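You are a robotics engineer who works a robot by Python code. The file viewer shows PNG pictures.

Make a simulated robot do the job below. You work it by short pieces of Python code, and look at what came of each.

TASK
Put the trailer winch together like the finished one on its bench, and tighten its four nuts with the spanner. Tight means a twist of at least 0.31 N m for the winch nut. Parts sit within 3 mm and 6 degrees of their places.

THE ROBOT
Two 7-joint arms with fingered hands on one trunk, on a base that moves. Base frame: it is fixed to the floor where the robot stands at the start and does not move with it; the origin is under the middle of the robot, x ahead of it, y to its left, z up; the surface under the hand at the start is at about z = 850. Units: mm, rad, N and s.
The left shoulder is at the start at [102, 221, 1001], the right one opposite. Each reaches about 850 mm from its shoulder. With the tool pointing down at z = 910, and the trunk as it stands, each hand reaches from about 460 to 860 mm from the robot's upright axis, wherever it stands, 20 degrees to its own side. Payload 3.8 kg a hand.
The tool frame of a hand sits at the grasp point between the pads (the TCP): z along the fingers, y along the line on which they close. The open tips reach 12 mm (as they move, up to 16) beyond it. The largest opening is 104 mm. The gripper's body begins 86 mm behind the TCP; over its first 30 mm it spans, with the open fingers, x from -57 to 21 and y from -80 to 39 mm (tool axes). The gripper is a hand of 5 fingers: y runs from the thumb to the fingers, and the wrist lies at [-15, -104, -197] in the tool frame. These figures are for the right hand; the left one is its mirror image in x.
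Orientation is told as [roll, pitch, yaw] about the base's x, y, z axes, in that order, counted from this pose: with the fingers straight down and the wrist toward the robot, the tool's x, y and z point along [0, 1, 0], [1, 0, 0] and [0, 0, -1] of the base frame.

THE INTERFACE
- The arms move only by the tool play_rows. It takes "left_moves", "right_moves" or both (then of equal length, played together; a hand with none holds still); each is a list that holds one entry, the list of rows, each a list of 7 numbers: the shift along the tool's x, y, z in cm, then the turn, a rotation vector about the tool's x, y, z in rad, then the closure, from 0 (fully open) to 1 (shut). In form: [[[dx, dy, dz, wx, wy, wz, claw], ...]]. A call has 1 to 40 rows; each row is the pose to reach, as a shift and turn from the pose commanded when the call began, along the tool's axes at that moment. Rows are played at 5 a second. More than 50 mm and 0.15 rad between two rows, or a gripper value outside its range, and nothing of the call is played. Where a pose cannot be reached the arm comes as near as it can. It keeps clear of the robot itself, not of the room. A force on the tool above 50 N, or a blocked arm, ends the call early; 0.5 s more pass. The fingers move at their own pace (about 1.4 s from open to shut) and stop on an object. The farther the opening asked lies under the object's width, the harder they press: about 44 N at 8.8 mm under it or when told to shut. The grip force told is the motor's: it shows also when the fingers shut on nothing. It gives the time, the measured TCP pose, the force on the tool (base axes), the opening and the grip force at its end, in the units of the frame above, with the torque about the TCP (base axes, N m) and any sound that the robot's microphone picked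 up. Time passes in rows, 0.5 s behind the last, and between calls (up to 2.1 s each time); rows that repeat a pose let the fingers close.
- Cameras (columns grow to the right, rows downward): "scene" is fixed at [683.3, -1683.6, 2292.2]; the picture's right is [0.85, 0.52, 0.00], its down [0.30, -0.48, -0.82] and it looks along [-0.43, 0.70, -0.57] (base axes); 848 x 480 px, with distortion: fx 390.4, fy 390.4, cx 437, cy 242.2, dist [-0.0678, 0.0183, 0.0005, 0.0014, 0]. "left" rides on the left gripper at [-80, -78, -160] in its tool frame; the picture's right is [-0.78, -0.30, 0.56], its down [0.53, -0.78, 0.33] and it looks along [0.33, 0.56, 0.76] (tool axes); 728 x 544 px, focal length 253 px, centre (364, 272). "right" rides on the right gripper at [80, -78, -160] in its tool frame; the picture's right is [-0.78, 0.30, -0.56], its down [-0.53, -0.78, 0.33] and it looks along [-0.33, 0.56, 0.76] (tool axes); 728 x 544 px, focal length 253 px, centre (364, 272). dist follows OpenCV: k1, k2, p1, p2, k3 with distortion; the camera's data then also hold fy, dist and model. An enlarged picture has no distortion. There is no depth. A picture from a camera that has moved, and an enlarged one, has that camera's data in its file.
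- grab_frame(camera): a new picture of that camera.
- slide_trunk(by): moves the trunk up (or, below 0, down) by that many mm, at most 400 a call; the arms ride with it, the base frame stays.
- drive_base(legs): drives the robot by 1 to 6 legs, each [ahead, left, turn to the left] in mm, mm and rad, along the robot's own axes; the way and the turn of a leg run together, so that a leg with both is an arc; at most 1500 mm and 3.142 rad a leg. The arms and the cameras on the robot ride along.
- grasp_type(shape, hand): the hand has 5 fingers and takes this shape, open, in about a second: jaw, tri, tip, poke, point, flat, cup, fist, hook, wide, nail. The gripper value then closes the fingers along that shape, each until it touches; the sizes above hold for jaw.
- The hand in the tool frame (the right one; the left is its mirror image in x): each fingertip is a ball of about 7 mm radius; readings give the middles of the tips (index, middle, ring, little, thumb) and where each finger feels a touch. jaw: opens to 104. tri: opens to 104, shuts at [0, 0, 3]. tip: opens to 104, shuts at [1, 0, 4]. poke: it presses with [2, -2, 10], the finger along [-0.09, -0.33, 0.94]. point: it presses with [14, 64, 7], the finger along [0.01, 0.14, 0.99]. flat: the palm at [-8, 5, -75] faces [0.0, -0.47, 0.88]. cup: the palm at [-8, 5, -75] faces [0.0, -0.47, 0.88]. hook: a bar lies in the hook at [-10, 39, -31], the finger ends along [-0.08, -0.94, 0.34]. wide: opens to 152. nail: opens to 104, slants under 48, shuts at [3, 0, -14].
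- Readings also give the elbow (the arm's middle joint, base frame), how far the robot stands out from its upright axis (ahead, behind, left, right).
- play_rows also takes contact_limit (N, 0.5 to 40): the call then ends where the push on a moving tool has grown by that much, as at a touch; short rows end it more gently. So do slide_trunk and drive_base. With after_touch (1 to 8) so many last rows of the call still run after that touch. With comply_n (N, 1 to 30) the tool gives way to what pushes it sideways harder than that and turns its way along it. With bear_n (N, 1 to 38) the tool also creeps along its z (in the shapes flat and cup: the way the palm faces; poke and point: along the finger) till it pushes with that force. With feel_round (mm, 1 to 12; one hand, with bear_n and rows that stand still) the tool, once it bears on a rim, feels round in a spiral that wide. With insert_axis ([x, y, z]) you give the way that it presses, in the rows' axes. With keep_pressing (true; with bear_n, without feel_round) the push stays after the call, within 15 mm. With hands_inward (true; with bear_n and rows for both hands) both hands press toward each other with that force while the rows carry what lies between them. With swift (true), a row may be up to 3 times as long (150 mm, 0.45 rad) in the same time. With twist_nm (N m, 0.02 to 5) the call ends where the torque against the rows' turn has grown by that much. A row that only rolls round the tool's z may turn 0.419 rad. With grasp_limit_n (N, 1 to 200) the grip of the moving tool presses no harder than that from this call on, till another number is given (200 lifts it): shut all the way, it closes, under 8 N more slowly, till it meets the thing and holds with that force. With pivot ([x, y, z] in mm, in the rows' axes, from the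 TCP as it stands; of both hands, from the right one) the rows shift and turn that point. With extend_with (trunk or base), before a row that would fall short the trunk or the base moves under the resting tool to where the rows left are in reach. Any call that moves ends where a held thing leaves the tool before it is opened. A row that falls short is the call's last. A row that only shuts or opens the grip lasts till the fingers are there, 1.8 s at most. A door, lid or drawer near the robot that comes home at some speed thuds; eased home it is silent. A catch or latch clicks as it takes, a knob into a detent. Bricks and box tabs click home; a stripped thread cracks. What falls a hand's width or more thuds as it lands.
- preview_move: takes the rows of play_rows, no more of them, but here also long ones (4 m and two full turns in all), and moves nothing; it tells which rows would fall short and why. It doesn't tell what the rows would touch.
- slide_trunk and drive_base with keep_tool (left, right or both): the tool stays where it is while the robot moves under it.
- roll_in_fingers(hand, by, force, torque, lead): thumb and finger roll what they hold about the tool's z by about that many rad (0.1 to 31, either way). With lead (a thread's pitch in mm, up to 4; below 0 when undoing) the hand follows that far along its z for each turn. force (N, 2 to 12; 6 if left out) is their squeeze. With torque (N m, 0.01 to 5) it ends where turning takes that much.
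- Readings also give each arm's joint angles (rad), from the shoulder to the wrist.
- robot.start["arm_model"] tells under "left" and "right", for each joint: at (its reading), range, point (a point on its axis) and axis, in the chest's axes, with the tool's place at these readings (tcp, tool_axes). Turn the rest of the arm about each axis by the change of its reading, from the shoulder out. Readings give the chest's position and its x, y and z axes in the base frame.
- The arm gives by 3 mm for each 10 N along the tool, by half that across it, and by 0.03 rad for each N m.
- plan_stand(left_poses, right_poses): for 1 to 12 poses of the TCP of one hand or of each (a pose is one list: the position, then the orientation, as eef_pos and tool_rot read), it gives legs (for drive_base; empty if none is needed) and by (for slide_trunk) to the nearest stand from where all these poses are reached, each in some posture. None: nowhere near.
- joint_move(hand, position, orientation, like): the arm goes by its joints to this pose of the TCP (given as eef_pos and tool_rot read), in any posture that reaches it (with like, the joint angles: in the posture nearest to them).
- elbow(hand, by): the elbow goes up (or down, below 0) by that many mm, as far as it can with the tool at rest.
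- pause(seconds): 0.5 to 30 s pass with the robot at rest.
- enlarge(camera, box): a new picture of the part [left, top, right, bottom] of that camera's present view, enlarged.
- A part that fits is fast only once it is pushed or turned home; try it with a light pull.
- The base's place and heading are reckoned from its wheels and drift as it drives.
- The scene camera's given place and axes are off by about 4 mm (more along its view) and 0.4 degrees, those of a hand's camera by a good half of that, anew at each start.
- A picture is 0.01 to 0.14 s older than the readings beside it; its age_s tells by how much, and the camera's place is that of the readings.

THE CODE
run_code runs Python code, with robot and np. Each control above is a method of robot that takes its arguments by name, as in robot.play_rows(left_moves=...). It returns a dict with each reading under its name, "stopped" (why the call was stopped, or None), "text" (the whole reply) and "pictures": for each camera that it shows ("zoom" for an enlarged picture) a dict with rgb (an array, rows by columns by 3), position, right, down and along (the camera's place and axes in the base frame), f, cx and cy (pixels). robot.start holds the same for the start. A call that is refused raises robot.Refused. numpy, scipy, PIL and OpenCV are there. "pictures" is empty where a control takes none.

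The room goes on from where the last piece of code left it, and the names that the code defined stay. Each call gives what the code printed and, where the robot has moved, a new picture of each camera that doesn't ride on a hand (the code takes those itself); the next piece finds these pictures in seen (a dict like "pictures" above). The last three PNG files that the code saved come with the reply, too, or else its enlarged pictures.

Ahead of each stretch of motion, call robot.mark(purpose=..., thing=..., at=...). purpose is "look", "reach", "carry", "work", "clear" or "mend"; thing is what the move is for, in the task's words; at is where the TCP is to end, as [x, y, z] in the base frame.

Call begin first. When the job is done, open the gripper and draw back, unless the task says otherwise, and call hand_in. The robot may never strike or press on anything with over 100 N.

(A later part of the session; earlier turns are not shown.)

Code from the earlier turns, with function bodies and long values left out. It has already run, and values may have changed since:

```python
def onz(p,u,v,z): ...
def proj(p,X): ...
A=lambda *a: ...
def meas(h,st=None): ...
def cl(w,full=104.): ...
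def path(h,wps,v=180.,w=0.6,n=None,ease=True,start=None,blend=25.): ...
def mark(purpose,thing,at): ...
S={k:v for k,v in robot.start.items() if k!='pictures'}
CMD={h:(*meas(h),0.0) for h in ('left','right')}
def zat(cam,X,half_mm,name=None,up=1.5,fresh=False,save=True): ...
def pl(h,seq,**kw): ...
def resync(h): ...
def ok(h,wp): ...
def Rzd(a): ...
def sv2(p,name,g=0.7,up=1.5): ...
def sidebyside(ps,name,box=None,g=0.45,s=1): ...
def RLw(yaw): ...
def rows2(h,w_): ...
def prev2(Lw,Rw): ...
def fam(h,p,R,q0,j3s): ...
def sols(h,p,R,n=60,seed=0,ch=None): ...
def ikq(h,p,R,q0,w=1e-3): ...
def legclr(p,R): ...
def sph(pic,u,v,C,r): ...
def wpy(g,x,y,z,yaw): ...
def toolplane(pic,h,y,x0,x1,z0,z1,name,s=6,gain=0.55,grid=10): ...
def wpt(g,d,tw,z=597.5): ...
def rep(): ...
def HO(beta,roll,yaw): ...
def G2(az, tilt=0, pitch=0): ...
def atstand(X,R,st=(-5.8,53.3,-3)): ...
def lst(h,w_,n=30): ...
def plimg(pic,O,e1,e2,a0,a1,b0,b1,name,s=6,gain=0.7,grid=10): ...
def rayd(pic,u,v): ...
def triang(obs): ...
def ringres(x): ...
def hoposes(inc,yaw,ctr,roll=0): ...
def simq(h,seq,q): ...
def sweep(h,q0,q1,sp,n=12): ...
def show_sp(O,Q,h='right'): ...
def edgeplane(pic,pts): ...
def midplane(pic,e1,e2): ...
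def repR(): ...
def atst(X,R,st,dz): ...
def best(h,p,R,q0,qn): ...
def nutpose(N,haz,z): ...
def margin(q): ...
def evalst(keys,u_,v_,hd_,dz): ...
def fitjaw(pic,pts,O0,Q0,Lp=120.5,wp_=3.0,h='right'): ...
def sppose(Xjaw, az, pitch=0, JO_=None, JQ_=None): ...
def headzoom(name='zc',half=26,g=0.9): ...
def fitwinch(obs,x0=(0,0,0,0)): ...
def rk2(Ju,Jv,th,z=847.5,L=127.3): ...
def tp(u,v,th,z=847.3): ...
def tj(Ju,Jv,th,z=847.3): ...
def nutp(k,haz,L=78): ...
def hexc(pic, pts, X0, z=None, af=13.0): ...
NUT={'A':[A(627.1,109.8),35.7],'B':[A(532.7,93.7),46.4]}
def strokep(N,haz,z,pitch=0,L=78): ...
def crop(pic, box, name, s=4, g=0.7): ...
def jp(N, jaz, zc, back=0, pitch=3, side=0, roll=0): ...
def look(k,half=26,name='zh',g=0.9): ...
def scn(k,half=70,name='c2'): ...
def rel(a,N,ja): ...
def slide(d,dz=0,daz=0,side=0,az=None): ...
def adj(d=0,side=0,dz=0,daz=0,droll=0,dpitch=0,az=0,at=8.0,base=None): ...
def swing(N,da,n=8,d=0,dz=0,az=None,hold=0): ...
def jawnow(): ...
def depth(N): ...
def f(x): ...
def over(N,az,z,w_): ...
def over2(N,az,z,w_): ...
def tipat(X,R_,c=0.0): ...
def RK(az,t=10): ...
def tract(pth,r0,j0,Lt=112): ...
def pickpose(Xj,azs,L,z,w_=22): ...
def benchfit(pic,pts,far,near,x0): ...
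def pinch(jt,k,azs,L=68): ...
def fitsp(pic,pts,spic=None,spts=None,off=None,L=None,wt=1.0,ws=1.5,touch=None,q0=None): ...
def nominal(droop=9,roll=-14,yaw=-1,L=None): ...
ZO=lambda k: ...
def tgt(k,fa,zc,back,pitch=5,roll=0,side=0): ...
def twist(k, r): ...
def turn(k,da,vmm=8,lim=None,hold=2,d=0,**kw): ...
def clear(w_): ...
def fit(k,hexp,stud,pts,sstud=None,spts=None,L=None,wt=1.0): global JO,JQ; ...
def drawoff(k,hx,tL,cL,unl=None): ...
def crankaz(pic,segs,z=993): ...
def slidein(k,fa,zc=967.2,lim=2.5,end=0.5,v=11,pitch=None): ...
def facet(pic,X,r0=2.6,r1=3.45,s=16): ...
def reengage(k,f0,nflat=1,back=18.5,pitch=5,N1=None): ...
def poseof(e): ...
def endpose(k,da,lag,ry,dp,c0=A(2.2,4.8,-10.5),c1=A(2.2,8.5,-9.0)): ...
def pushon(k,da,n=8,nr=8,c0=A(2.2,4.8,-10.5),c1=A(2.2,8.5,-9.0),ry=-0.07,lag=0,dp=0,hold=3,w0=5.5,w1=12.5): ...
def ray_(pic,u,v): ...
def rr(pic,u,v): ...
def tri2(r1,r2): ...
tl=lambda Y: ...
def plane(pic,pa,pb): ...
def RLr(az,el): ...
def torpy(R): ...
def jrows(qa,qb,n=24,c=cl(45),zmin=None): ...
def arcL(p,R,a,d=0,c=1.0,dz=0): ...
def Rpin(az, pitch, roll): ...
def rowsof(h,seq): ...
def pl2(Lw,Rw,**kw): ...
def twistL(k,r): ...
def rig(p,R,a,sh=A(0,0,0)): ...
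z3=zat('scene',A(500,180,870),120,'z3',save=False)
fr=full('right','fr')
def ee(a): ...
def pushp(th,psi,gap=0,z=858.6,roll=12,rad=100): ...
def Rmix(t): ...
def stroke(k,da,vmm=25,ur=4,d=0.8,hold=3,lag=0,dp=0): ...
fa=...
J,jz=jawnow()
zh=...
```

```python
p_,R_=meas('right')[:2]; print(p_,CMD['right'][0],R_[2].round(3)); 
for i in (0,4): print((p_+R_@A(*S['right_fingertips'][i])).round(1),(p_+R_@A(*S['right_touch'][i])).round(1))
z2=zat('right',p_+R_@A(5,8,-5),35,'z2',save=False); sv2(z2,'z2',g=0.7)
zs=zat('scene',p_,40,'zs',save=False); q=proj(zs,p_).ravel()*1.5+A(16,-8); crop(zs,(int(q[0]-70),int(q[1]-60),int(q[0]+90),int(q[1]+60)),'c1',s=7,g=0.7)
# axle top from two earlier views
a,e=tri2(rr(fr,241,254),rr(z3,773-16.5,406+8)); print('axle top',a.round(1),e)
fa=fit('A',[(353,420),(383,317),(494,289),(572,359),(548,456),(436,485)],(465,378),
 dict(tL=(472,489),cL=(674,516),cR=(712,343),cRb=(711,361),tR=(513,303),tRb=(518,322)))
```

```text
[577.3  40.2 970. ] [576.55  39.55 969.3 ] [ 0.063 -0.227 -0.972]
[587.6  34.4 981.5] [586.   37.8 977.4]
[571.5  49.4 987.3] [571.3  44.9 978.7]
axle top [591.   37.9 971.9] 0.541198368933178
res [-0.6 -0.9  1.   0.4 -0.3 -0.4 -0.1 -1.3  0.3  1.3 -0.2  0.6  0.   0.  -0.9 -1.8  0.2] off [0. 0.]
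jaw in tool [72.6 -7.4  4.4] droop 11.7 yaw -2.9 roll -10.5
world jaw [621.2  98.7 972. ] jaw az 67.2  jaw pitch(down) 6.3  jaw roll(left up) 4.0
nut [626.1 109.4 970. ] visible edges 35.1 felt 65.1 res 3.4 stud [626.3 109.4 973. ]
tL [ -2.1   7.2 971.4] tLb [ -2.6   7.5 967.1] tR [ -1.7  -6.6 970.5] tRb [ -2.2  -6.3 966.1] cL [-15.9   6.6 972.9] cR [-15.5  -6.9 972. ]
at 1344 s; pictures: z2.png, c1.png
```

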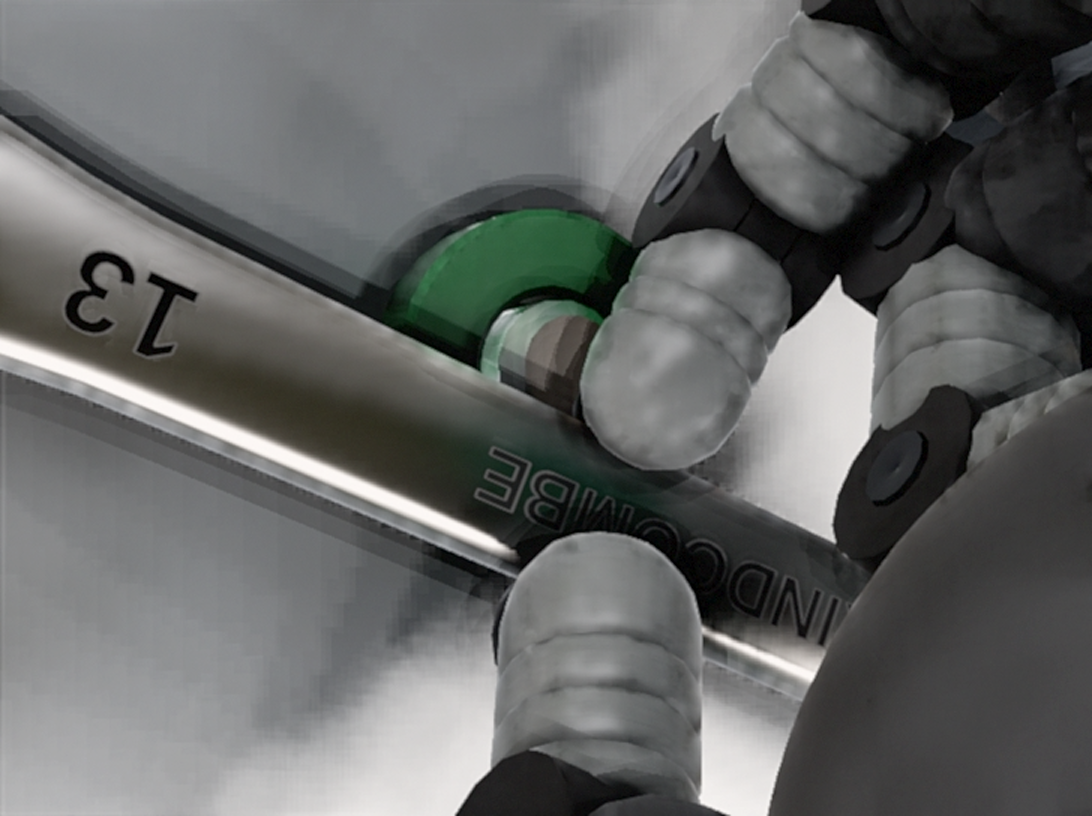

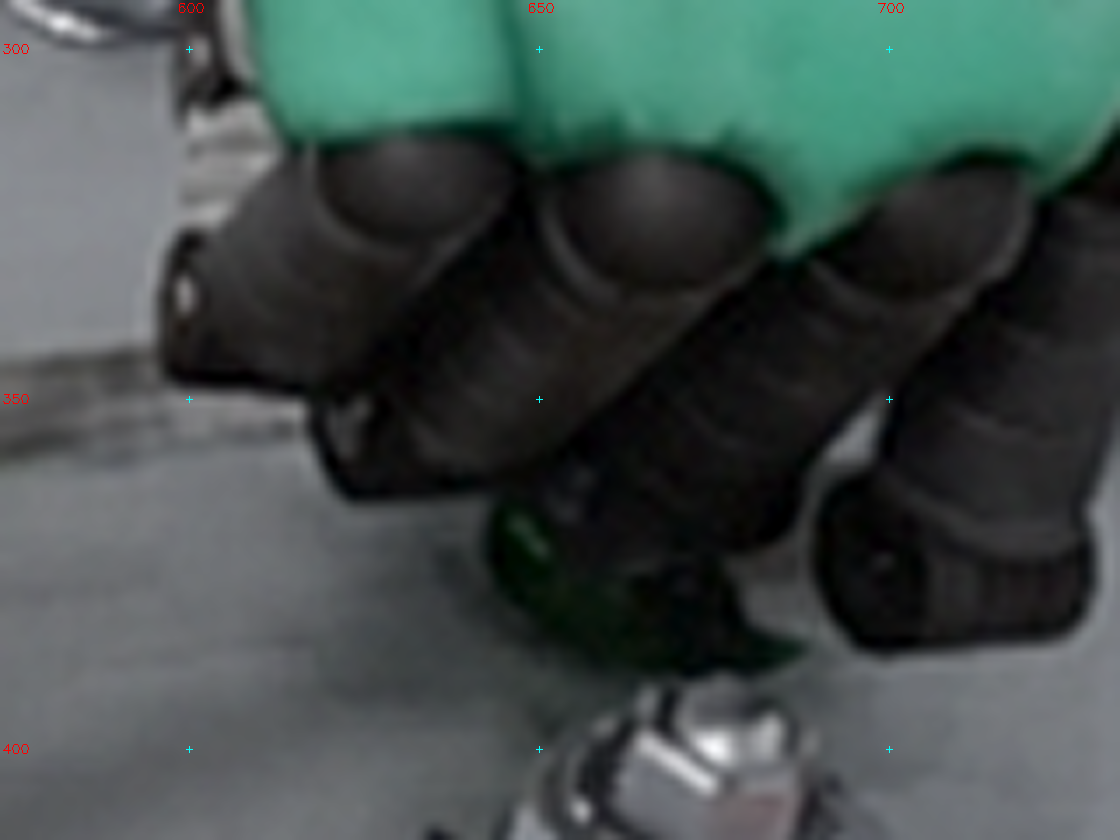

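```python
slidein('A',fa,zc=968.0,pitch=9.5,v=12,end=0.0,lim=3); print(S['time'],meas('right')[0])
zh=look('A',20); zc3=scn('A')
```

```text
back -11.8 side 0.4 dz -1.8 daz -2.1 roll 4.0 pitch 6.3
moved [10.6  3.8  0.6]
None w 5.4 F 6.6 [[3.6, 8.6, -13.6], [2.5, -13.8, -15.7]] [[1.5, 5.0, -9.2], None, None, None, [-0.9, -8.5, -6.6]] False [-1.0, -1.3, 0.7] [-0.01, -0.06, -0.03]
1346.3 [578.3  51.4 970.6]
{'tL': (410, 485), 'cL': (613, 514), 'cR': (647, 340), 'tR': (452, 305), 'cRb': (647, 356), 'tRb': (456, 322)}
stud pred [713.8 374.1] crop origin 633 329
at 1346 s; pictures: scene, zh.png, c2.png
```

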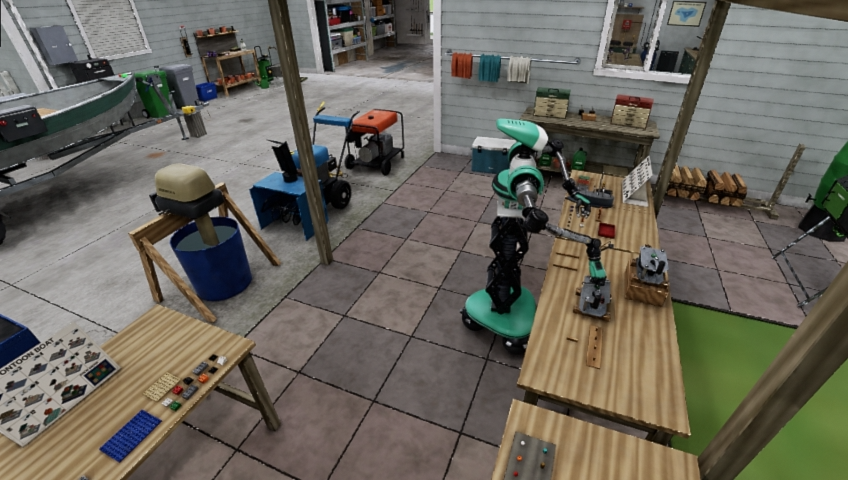

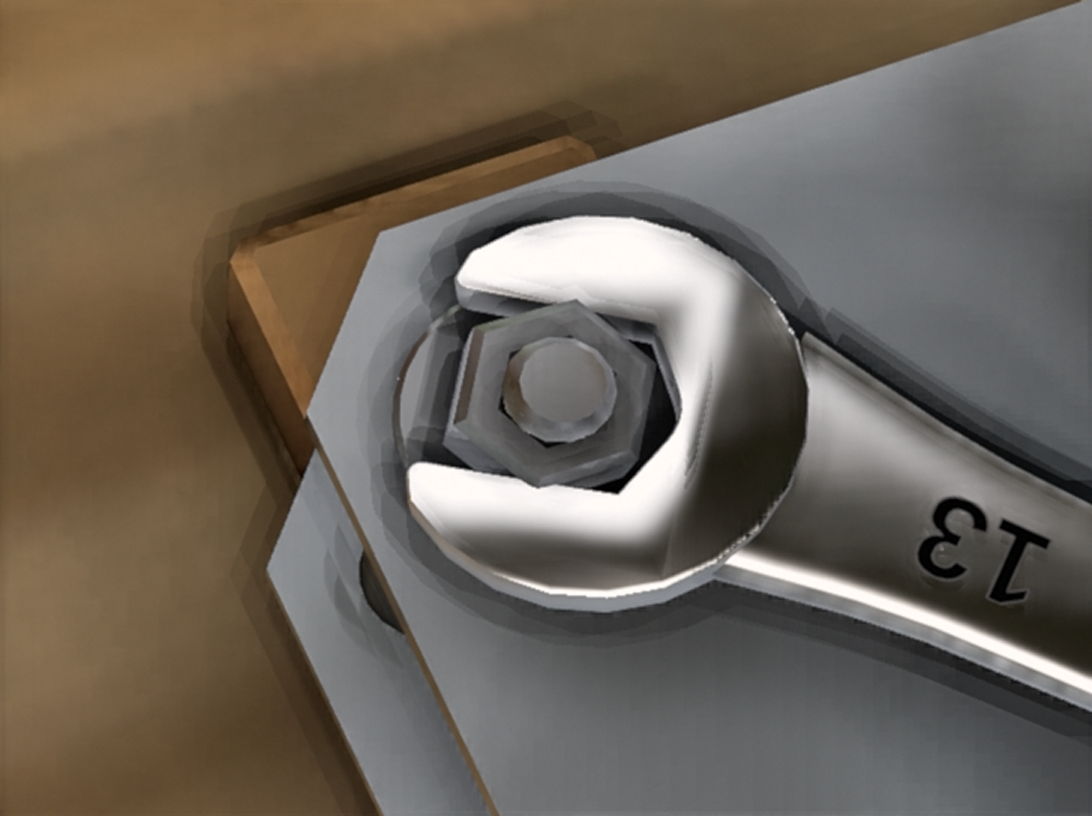

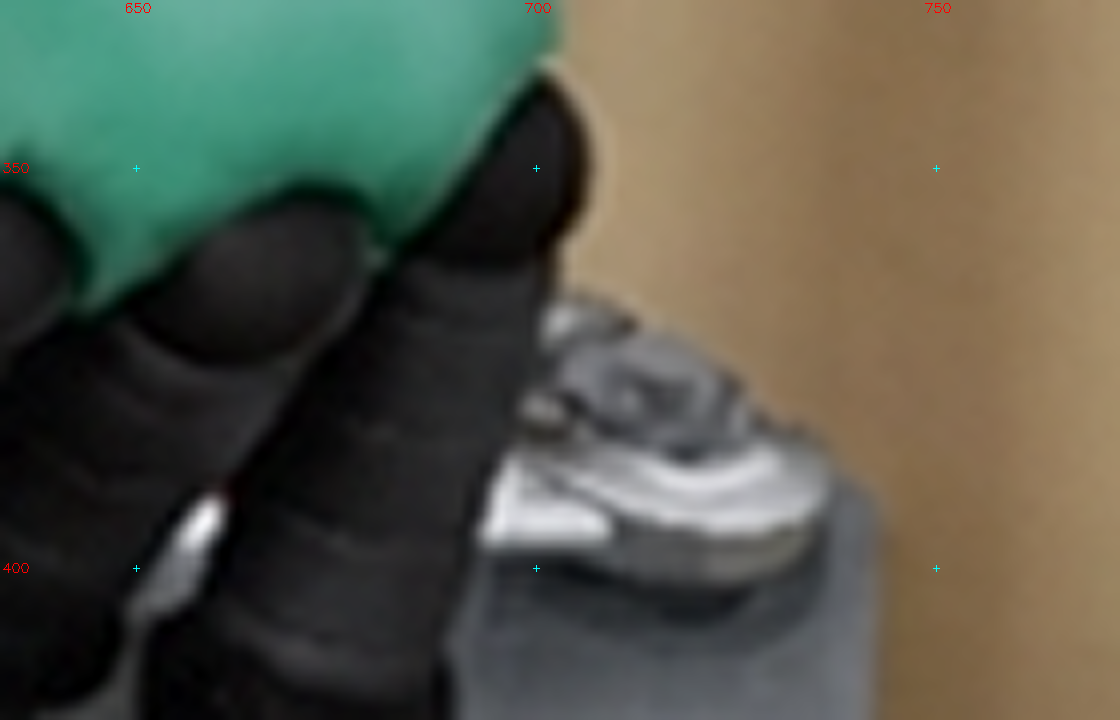

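```python
hx=hexc(zh,[(447,428),(473,327),(578,298),(658,360),(640,453),(537,488)],A(*NUT['A'][0],970),970); print(hx); NUT['A'][0]=hx[0][:2]
sq=stroke('A',-53,vmm=26,ur=6,d=0.2,hold=4)
sq=[(w_[0]+A(0,0,1.0*min(1,(i+1)/2)*(1 if i<4 else 0.3)),w_[1],w_[2]) for i,w_ in enumerate(sq)]
mark('work','nut',sq[-1][0])
if ok('right',sq):
    r=pl('right',sq); twist('A',r); repR()
    zh=look('A',20); zc3=scn('A')
```

```text
(array([626.164, 109.301, 970.   ]), np.float64(36.135476192177975), np.float64(5.7))
t 1347.5 line az 41.2 R 71.4 F [-0.9 -0.2 -0.6] single Mz 0.04 twist 0.008 (force part -0.032) radial -0.8 heard None stopped in row 5 (right hand): the held thing left the tool; the comma
stopped in row 5 (right hand): the held thing left the tool; the commanded pose is now the measured one w 2.9 F 6.4 [[3.5, 5.3, -14.7], [2.6, -7.7, -16.9]] no touch False [-0.9, -0.2, -0.6] [0.01, 0.02, 0.04]
{'tL': (388, 457), 'cL': (596, 487), 'cR': (631, 311), 'tR': (431, 274), 'cRb': (631, 327), 'tRb': (436, 292)}
stud pred [713.8 374.2] crop origin 633 329
at 1348 s; pictures: scene, zh.png, c2.png
```

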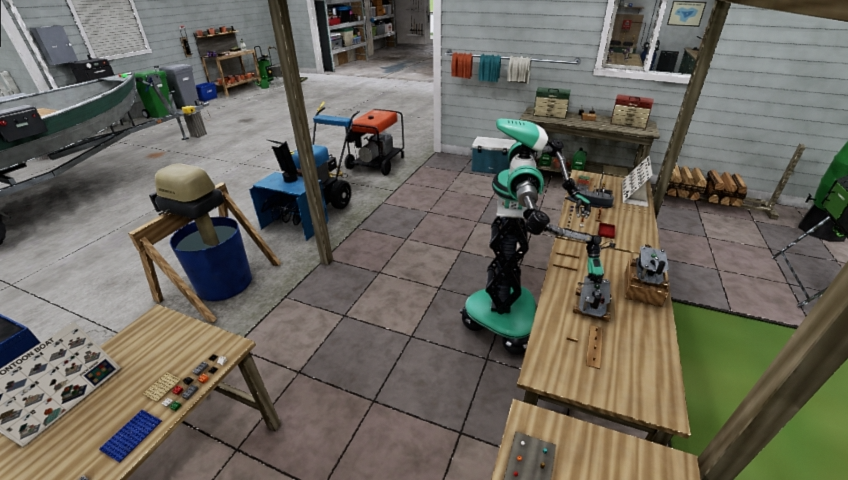

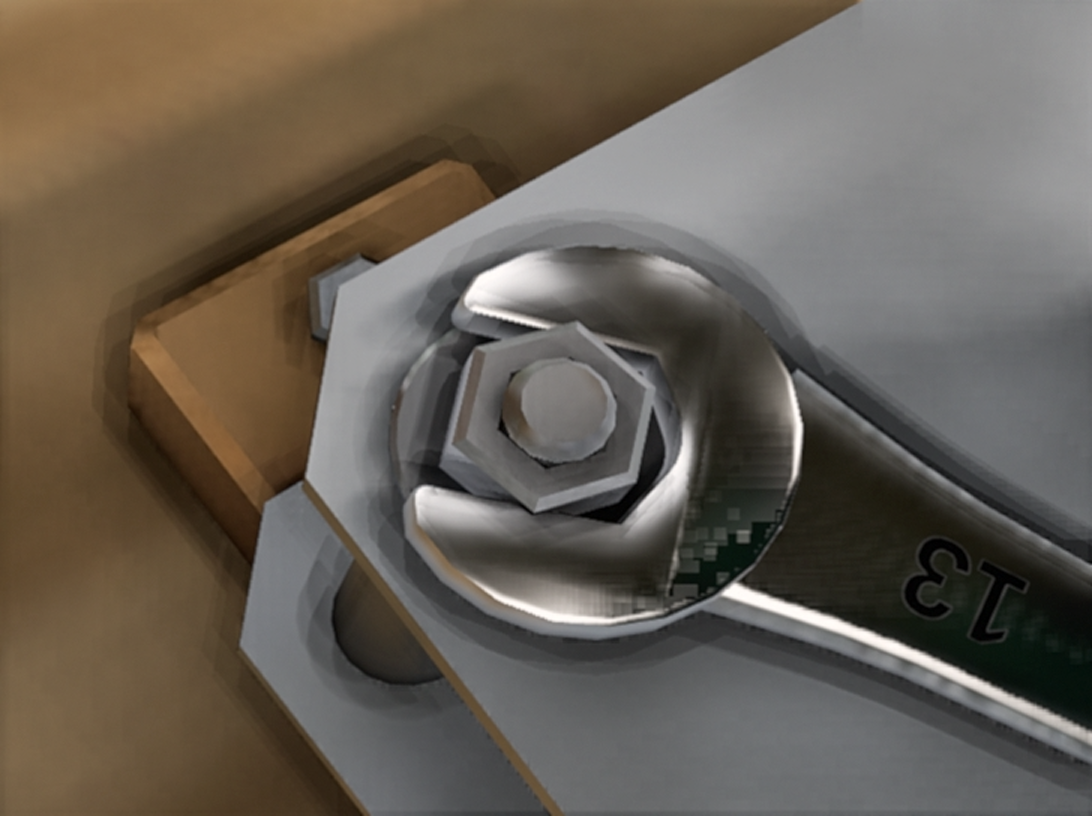

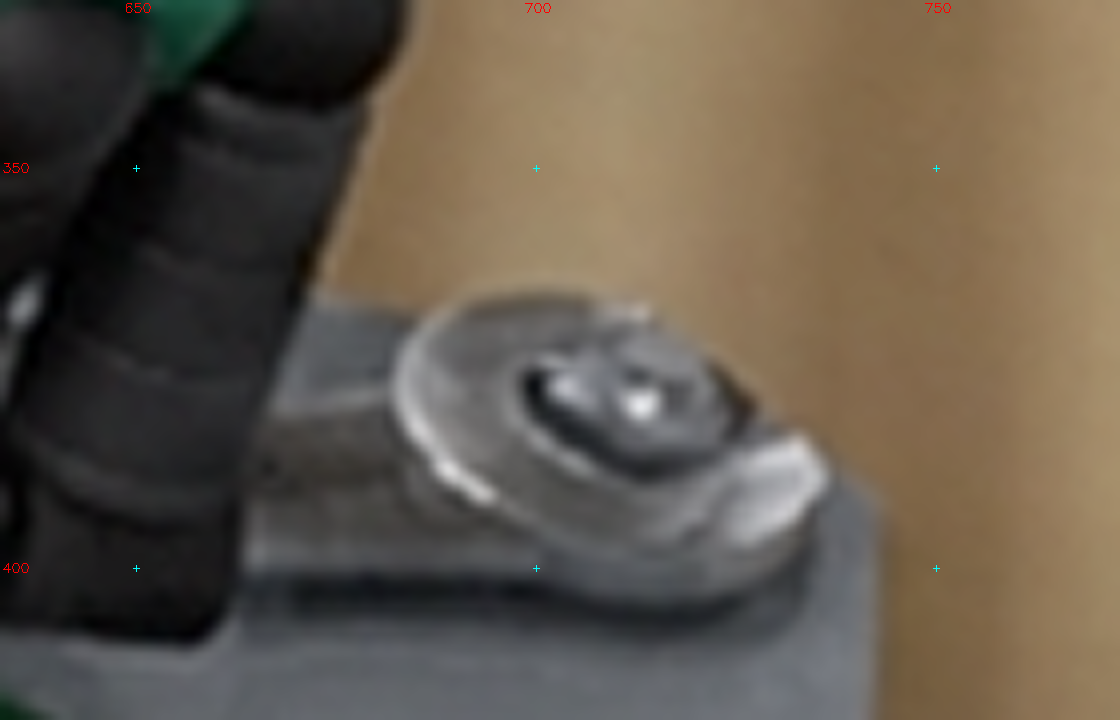

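```python
p_,R_=meas('right')[:2]; print(p_,R_.round(2),S.get('heard'))
z3=zat('scene',A(570,50,965),120,'z3',save=False); q=proj(z3,A(570,50,965)).ravel()*1.5+A(16,-8); crop(z3,(int(q[0]-170),int(q[1]-120),int(q[0]+150),int(q[1]+130)),'c1',s=4,g=0.8)
z2=zat('right',p_+R_@A(15,0,0),60,'z2',save=False); sv2(z2,'z2',g=0.7)
zl=zat('left',A(560,50,965),100,'zl',save=False); sv2(zl,'zl',g=0.8)
```

```text
[572.4  62.3 973.9] [[ 0.83  0.56 -0.03]
 [ 0.56 -0.82  0.11]
 [ 0.03 -0.1  -0.99]] thud, thud
at 1348 s; pictures: c1.png, z2.png, zl.png
```

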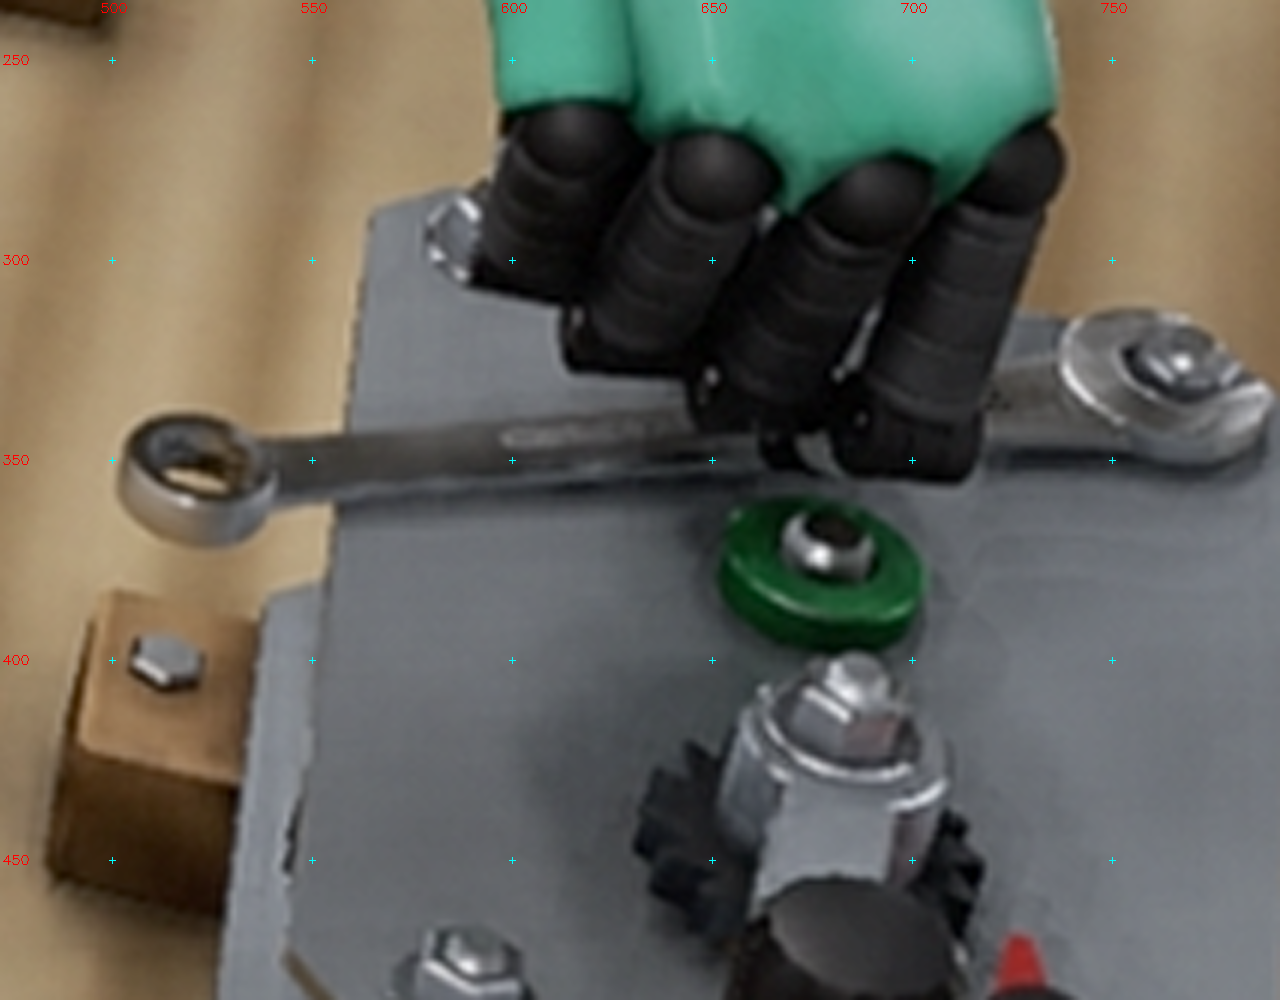

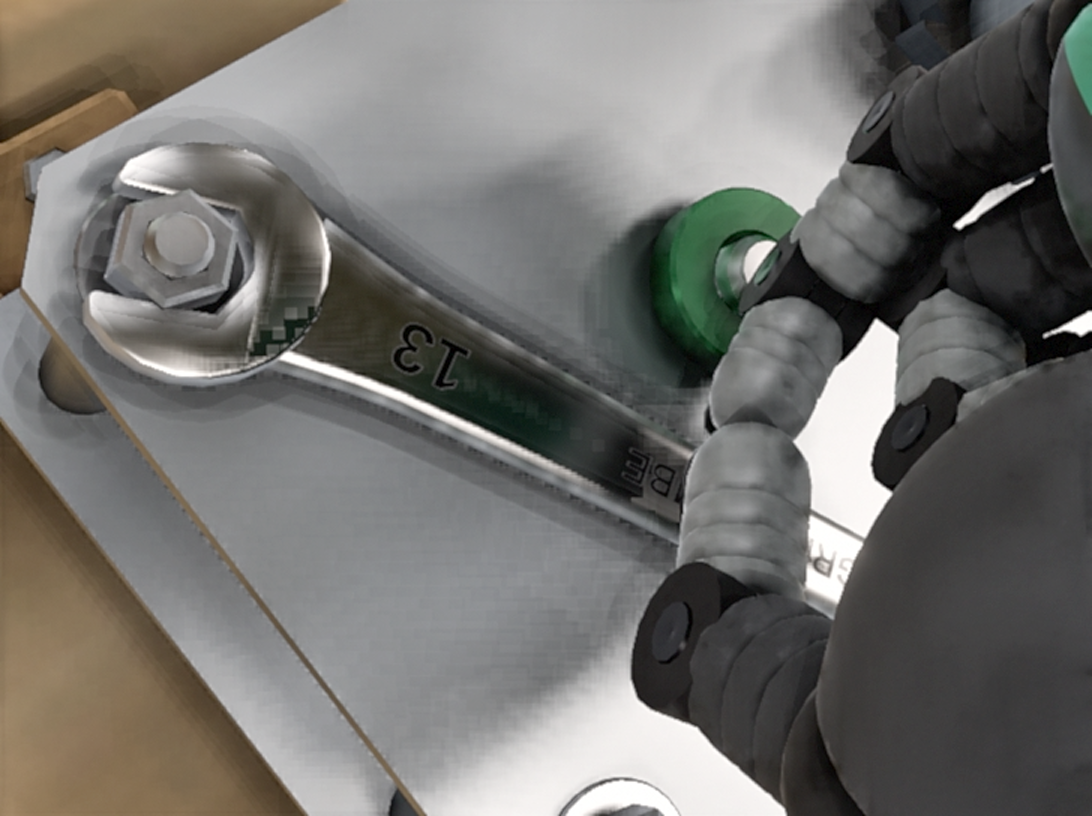

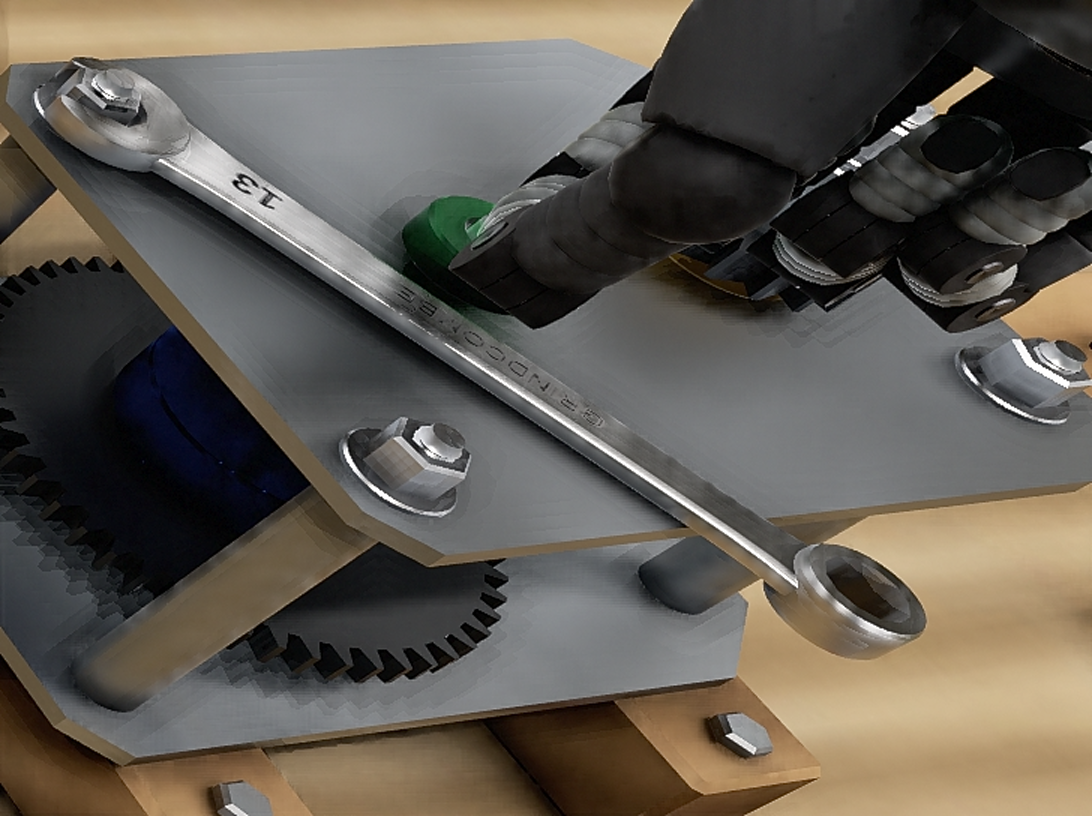

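```python
hx=hexc(zh,[(452,445),(476,345),(578,320),(657,389),(637,485),(535,514)],A(*NUT['A'][0],970),970); print(hx)
crop(z2,(380,230,880,640),'c1',s=2,g=0.6)
print('bush',onz(z2,752/1.5,268/1.5,972), onz(z2,652/1.5,272/1.5,966),onz(z2,748/1.5,188/1.5,966))
for nm,pts_,zz in (('far',[(470,318),(560,373),(640,420),(690,450),(862,540)],965.7),('near',[(400,412),(540,478),(675,546),(830,615)],962.9)):
    print(nm,[(R_.T@(onz(z2,u/1.5,v/1.5,zz)-p_)).round(1).tolist() for u,v in pts_])
print((R_.T@(hx[0]-p_)).round(1))
# left camera and scene: ring and jaw
print(onz(zl,862/1.5,590/1.5,966.5),onz(zl,113/1.5,80/1.5,973),onz(zl,442/1.5,437/1.5,973))
```

```text
(array([626.736, 109.883, 970.   ]), np.float64(22.81032985046545), np.float64(2.1))
bush [592.179  39.488 972.   ] [598.326  51.227 966.   ] [603.015  29.373 966.   ]
far [[35.3, 4.8, 9.0], [20.8, 4.5, 8.5], [7.4, 4.5, 8.0], [-1.3, 4.4, 7.7], [-32.4, 5.7, 6.5]]
near [[37.1, -9.7, 13.4], [16.1, -8.4, 12.5], [-6.0, -7.6, 11.7], [-33.1, -5.4, 10.5]]
[71.5 -8.   7.3]
[508.768   9.873 966.5  ] [630.309 107.184 973.   ] [534.404  90.393 973.   ]
at 1348 s; pictures: c1.png
```

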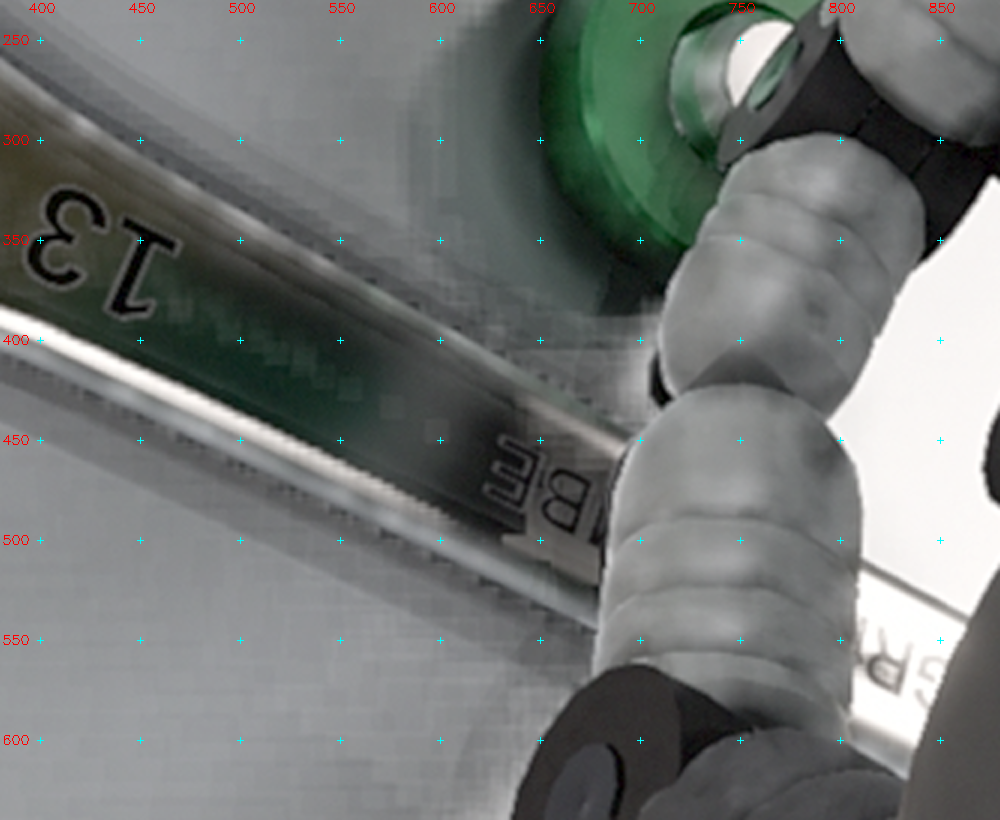

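```python
NUT['A']=[hx[0][:2],hx[1]]; NA=A(*NUT['A'][0],0)
def astride(az,R_,z,y=-0.5,w_=24):
    Rs=G2(az,90); P=NA-R_*ee(az)-0.7*ee(az+90); T=P-Rs@A(3,y,0); T[2]=z; return (T,Rs,cl(w_))
resync('right'); p0,R0,_=CMD['right']
wp=[(astride(38,56,972.5)[0],astride(38,56,972)[1],cl(24)),astride(38,45,966)]
sq=path('right',wp,v=45,w=0.4,blend=8)
dn=[astride(38,45,z) for z in (961,957,954.5,953)]
print([w_[0].round(1).tolist() for w_ in sq+dn])
mark('mend','spanner',dn[-1][0])
if ok('right',sq+dn):
    r=pl('right',sq+dn,contact_limit=2); repR(); print(r['time'],meas('right')[0],CMD['right'][0])
    p_,R_=meas('right')[:2]; z2=zat('right',p_+R_@A(15,0,-8),50,'z2',save=False); sv2(z2,'z2',g=0.7)
```

```text
[[571.7, 62.2, 972.9], [574.9, 65.8, 972.8], [580.1, 71.2, 971.7], [585.3, 76.0, 969.2], [588.6, 78.5, 966.8], [589.7, 79.4, 966.0], [589.7, 79.4, 961.0], [589.7, 79.4, 957.0], [589.7, 79.4, 954.5], [589.7, 79.4, 953.0]]
None w 23.7 F 0.1 [[2.7, 19.0, -14.2], [2.0, -20.6, -14.5]] no touch False [-0.9, -0.5, 3.6] [0.02, -0.01, -0.01]
1350.3 [589.5  78.6 954.5] [589.65   79.386 953.   ]
at 1350 s; pictures: scene, z2.png
```

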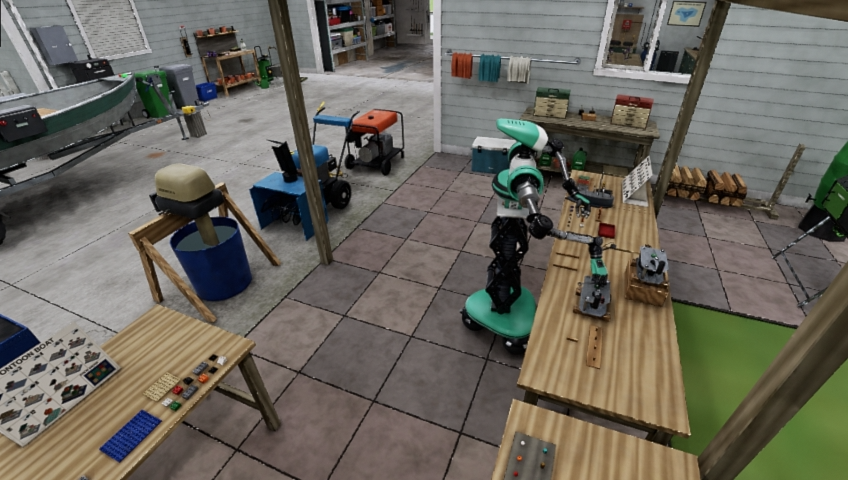

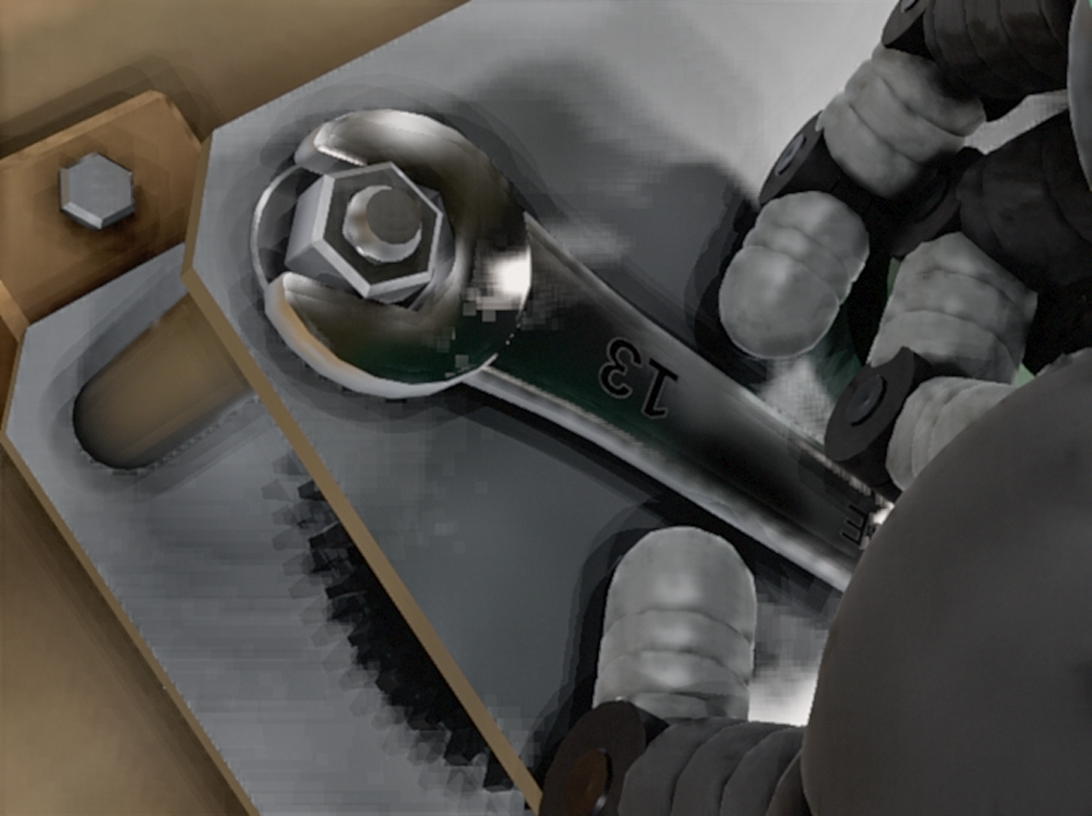

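```python
print('far',[(R_.T@(onz(z2,u/1.5,v/1.5,965.9)-p_)).round(1).tolist() for u,v in ((690,347),(760,398),(830,450))],'near',[(R_.T@(onz(z2,u/1.5,v/1.5,963.1)-p_)).round(1).tolist() for u,v in ((650,482),(740,533),(830,585))])
sq=[astride(38,45,955.0,y=1.0),astride(38,45,955.2,y=4.0)]+[astride(38-15*t,45,955.2,y=5.0+2.0*min(1,2*t)) for t in np.arange(1,6)/5]
sq+=[sq[-1]]*3
mark('work','nut',sq[-1][0])
if ok('right',sq):
    r=pl('right',sq); twist('A',r); repR()
    p_,R_=meas('right')[:2]; z2=zat('right',p_+R_@A(15,0,-8),50,'z2',save=False); sv2(z2,'z2',g=0.7)
    zl=zat('left',A(560,70,965),80,'zl',save=False); sv2(zl,'zl',g=0.8)
```

```text
far [[8.9, 9.6, -11.4], [-1.8, 8.9, -11.4], [-12.9, 8.0, -11.4]] near [[6.6, -6.1, -8.6], [-6.2, -5.8, -8.6], [-19.7, -5.6, -8.6]]
t 1352.7 line az 18.6 R 48.6 F [ 4.05 -4.14  1.67] mean Mz 0.0 twist 0.253 (force part 0.253) radial 2.5 heard None 
None w 24.9 F 0.0 [[2.7, 19.9, -13.4], [2.0, -20.6, -14.5]] [[0.6, 18.2, -9.5], None, None, None, None] False [3.6, -5.3, 1.5] [0.01, 0.0, 0.0]
at 1353 s; pictures: scene, z2.png, zl.png
```

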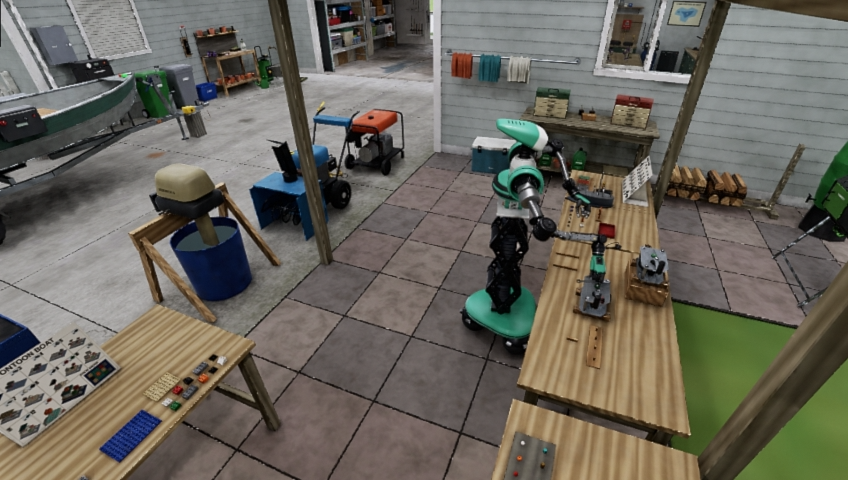

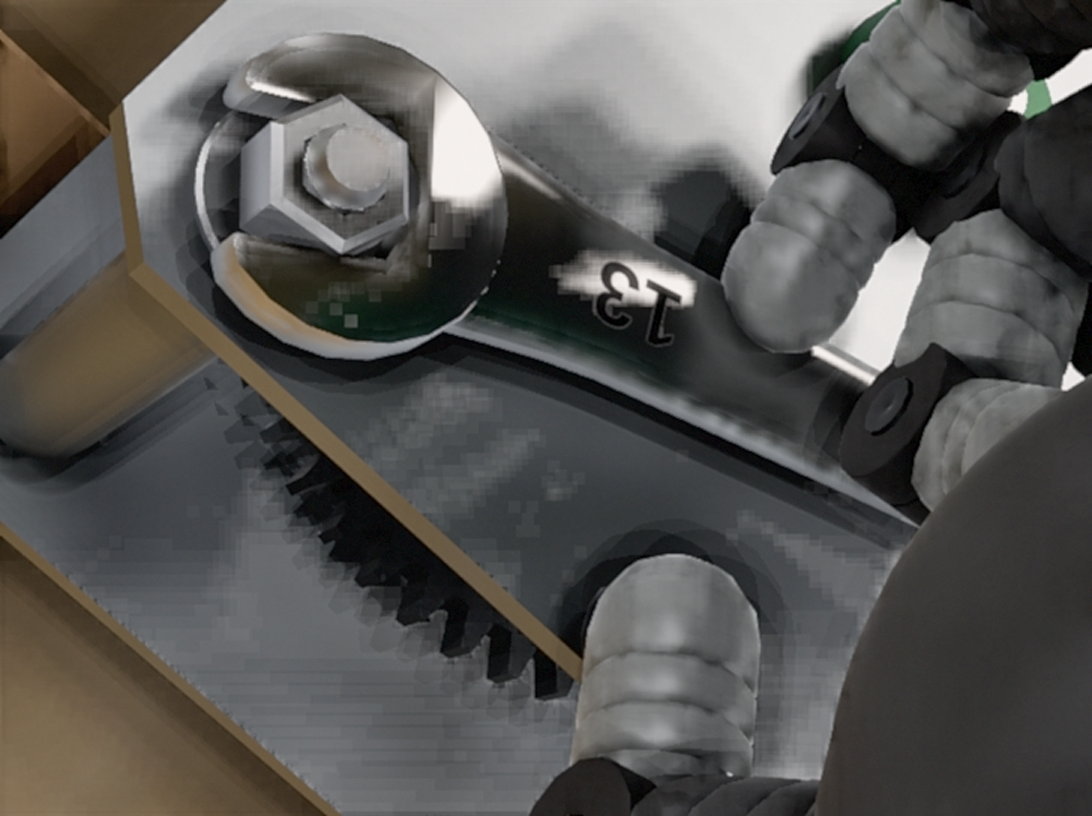

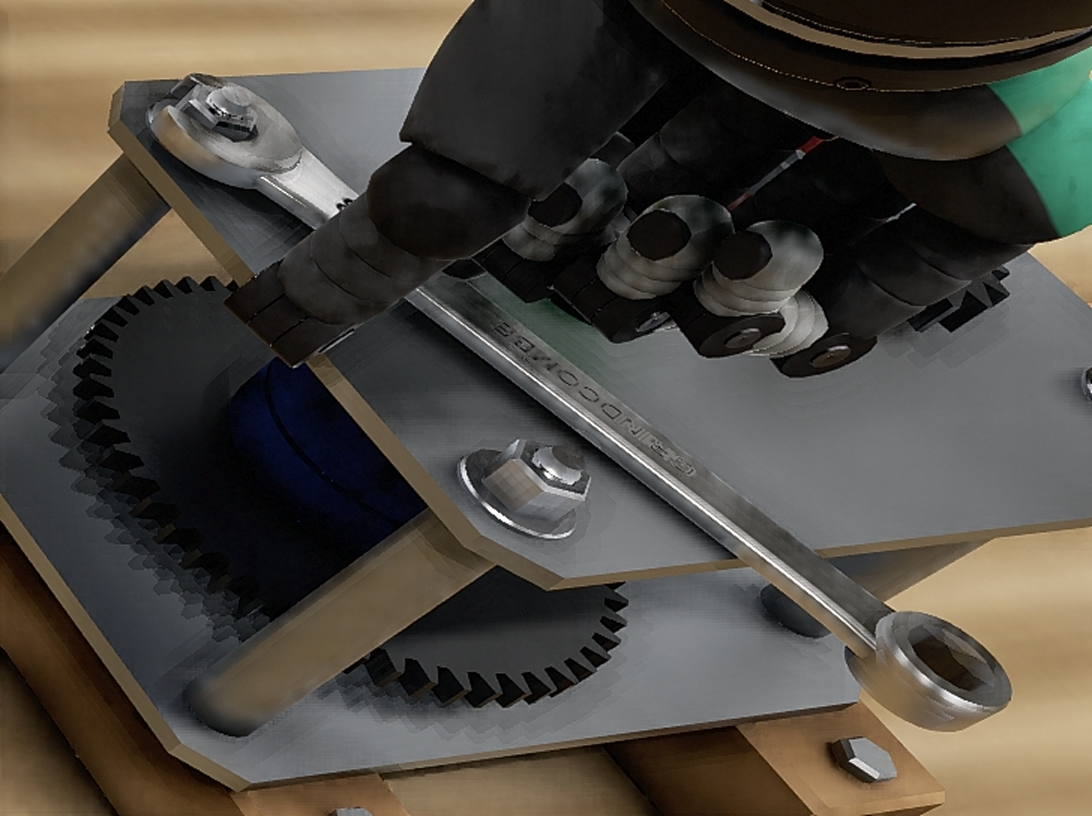

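```python
hx=hexc(z2,[(271,124),(343,94),(409,142),(408,219),(343,254),(272,205)],A(*NUT['A'][0],970),970); print(hx)
rg=onz(zl,957/1.5,662/1.5,966.5); sa=onz(zl,230/1.5,98/1.5,973); sb=onz(zl,562/1.5,458/1.5,973); print(rg,sa,sb,np.degrees(np.arctan2(*(rg-sa)[1::-1])),np.degrees(np.arctan2(*(sb-sa)[1::-1])))
crop(z2,(440,180,960,580),'c1',s=2,g=0.6)
print('far',[(onz(z2,u/1.5,v/1.5,965.9)).round(1).tolist() for u,v in ((720,277),(815,345),(870,380))],'near',[(onz(z2,u/1.5,v/1.5,963.1)).round(1).tolist() for u,v in ((640,403),(780,462),(912,526))])
print(p_,R_.round(3),CMD['right'][0])
```

```text
(array([626.461, 108.073, 970.   ]), np.float64(19.239234015703396), np.float64(2.5))
[495.805  24.778 966.5  ] [628.676 105.907 973.   ] [533.323  89.02  973.   ] -148.59250095386594 -169.95745825346114
far [[595.1, 78.1, 965.9], [583.0, 73.6, 965.9], [576.0, 70.6, 965.9]] near [[591.2, 93.4, 963.1], [576.6, 84.3, 963.1], [561.1, 75.8, 963.1]]
[580.7  94.4 955. ] [[ 0.922  0.387  0.005]
 [ 0.387 -0.922 -0.002]
 [ 0.004  0.004 -1.   ]] [580.09   96.928 955.2  ]
at 1353 s; pictures: c1.png
```

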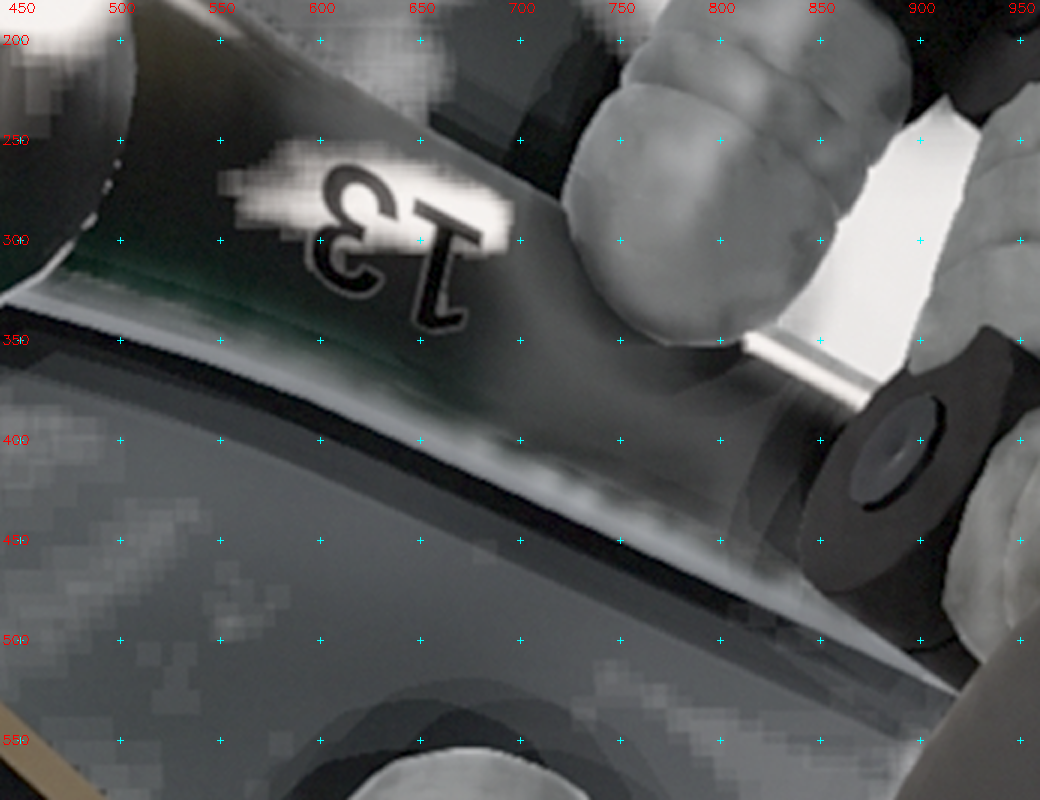

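```python
NA=A(626.7,109.5,0); p0,R0,c0=CMD['right']
sq=[(NA+Rzd(-9*t)@(p0-NA)+A(0,0,-0.3),R0,c0) for t in (0.25,0.5,0.75,1,1)]
sq+=[astride(23,47,955.6,y=4),astride(23,52,955.8,y=0.5),astride(23,59,955.8,y=-1,w_=24),astride(23,65,955.8,y=-1.3,w_=24),astride(23,68,955.6,y=-1.3,w_=24)]
print([w_[0].round(1).tolist() for w_ in sq])
mark('work','nut',sq[-1][0])
if ok('right',sq):
    r=pl('right',sq); repR(); print(r['time'],meas('right')[0])
    p_,R_=meas('right')[:2]; z2=zat('right',p_+R_@A(30,0,-8),55,'z2',save=False); sv2(z2,'z2',g=0.7)
    zl=zat('left',A(560,70,965),80,'zl',save=False); sv2(zl,'zl',g=0.8)
```

```text
[[579.6, 98.8, 954.9], [579.2, 100.6, 954.9], [578.9, 102.5, 954.9], [578.7, 104.4, 954.9], [578.7, 104.4, 954.9], [579.4, 93.0, 955.6], [576.2, 87.8, 955.8], [570.3, 83.7, 955.8], [564.9, 81.1, 955.8], [562.1, 79.9, 955.6]]
None w 22.5 F 0.0 [[2.0, 17.8, -14.4], [2.0, -20.6, -14.5]] [[1.8, 38.6, -14.4], None, None, None, None] False [-1.5, 1.2, 1.2] [-0.09, -0.06, -0.01]
1355.2 [561.5  80.1 955.8]
at 1356 s; pictures: scene, z2.png, zl.png
```

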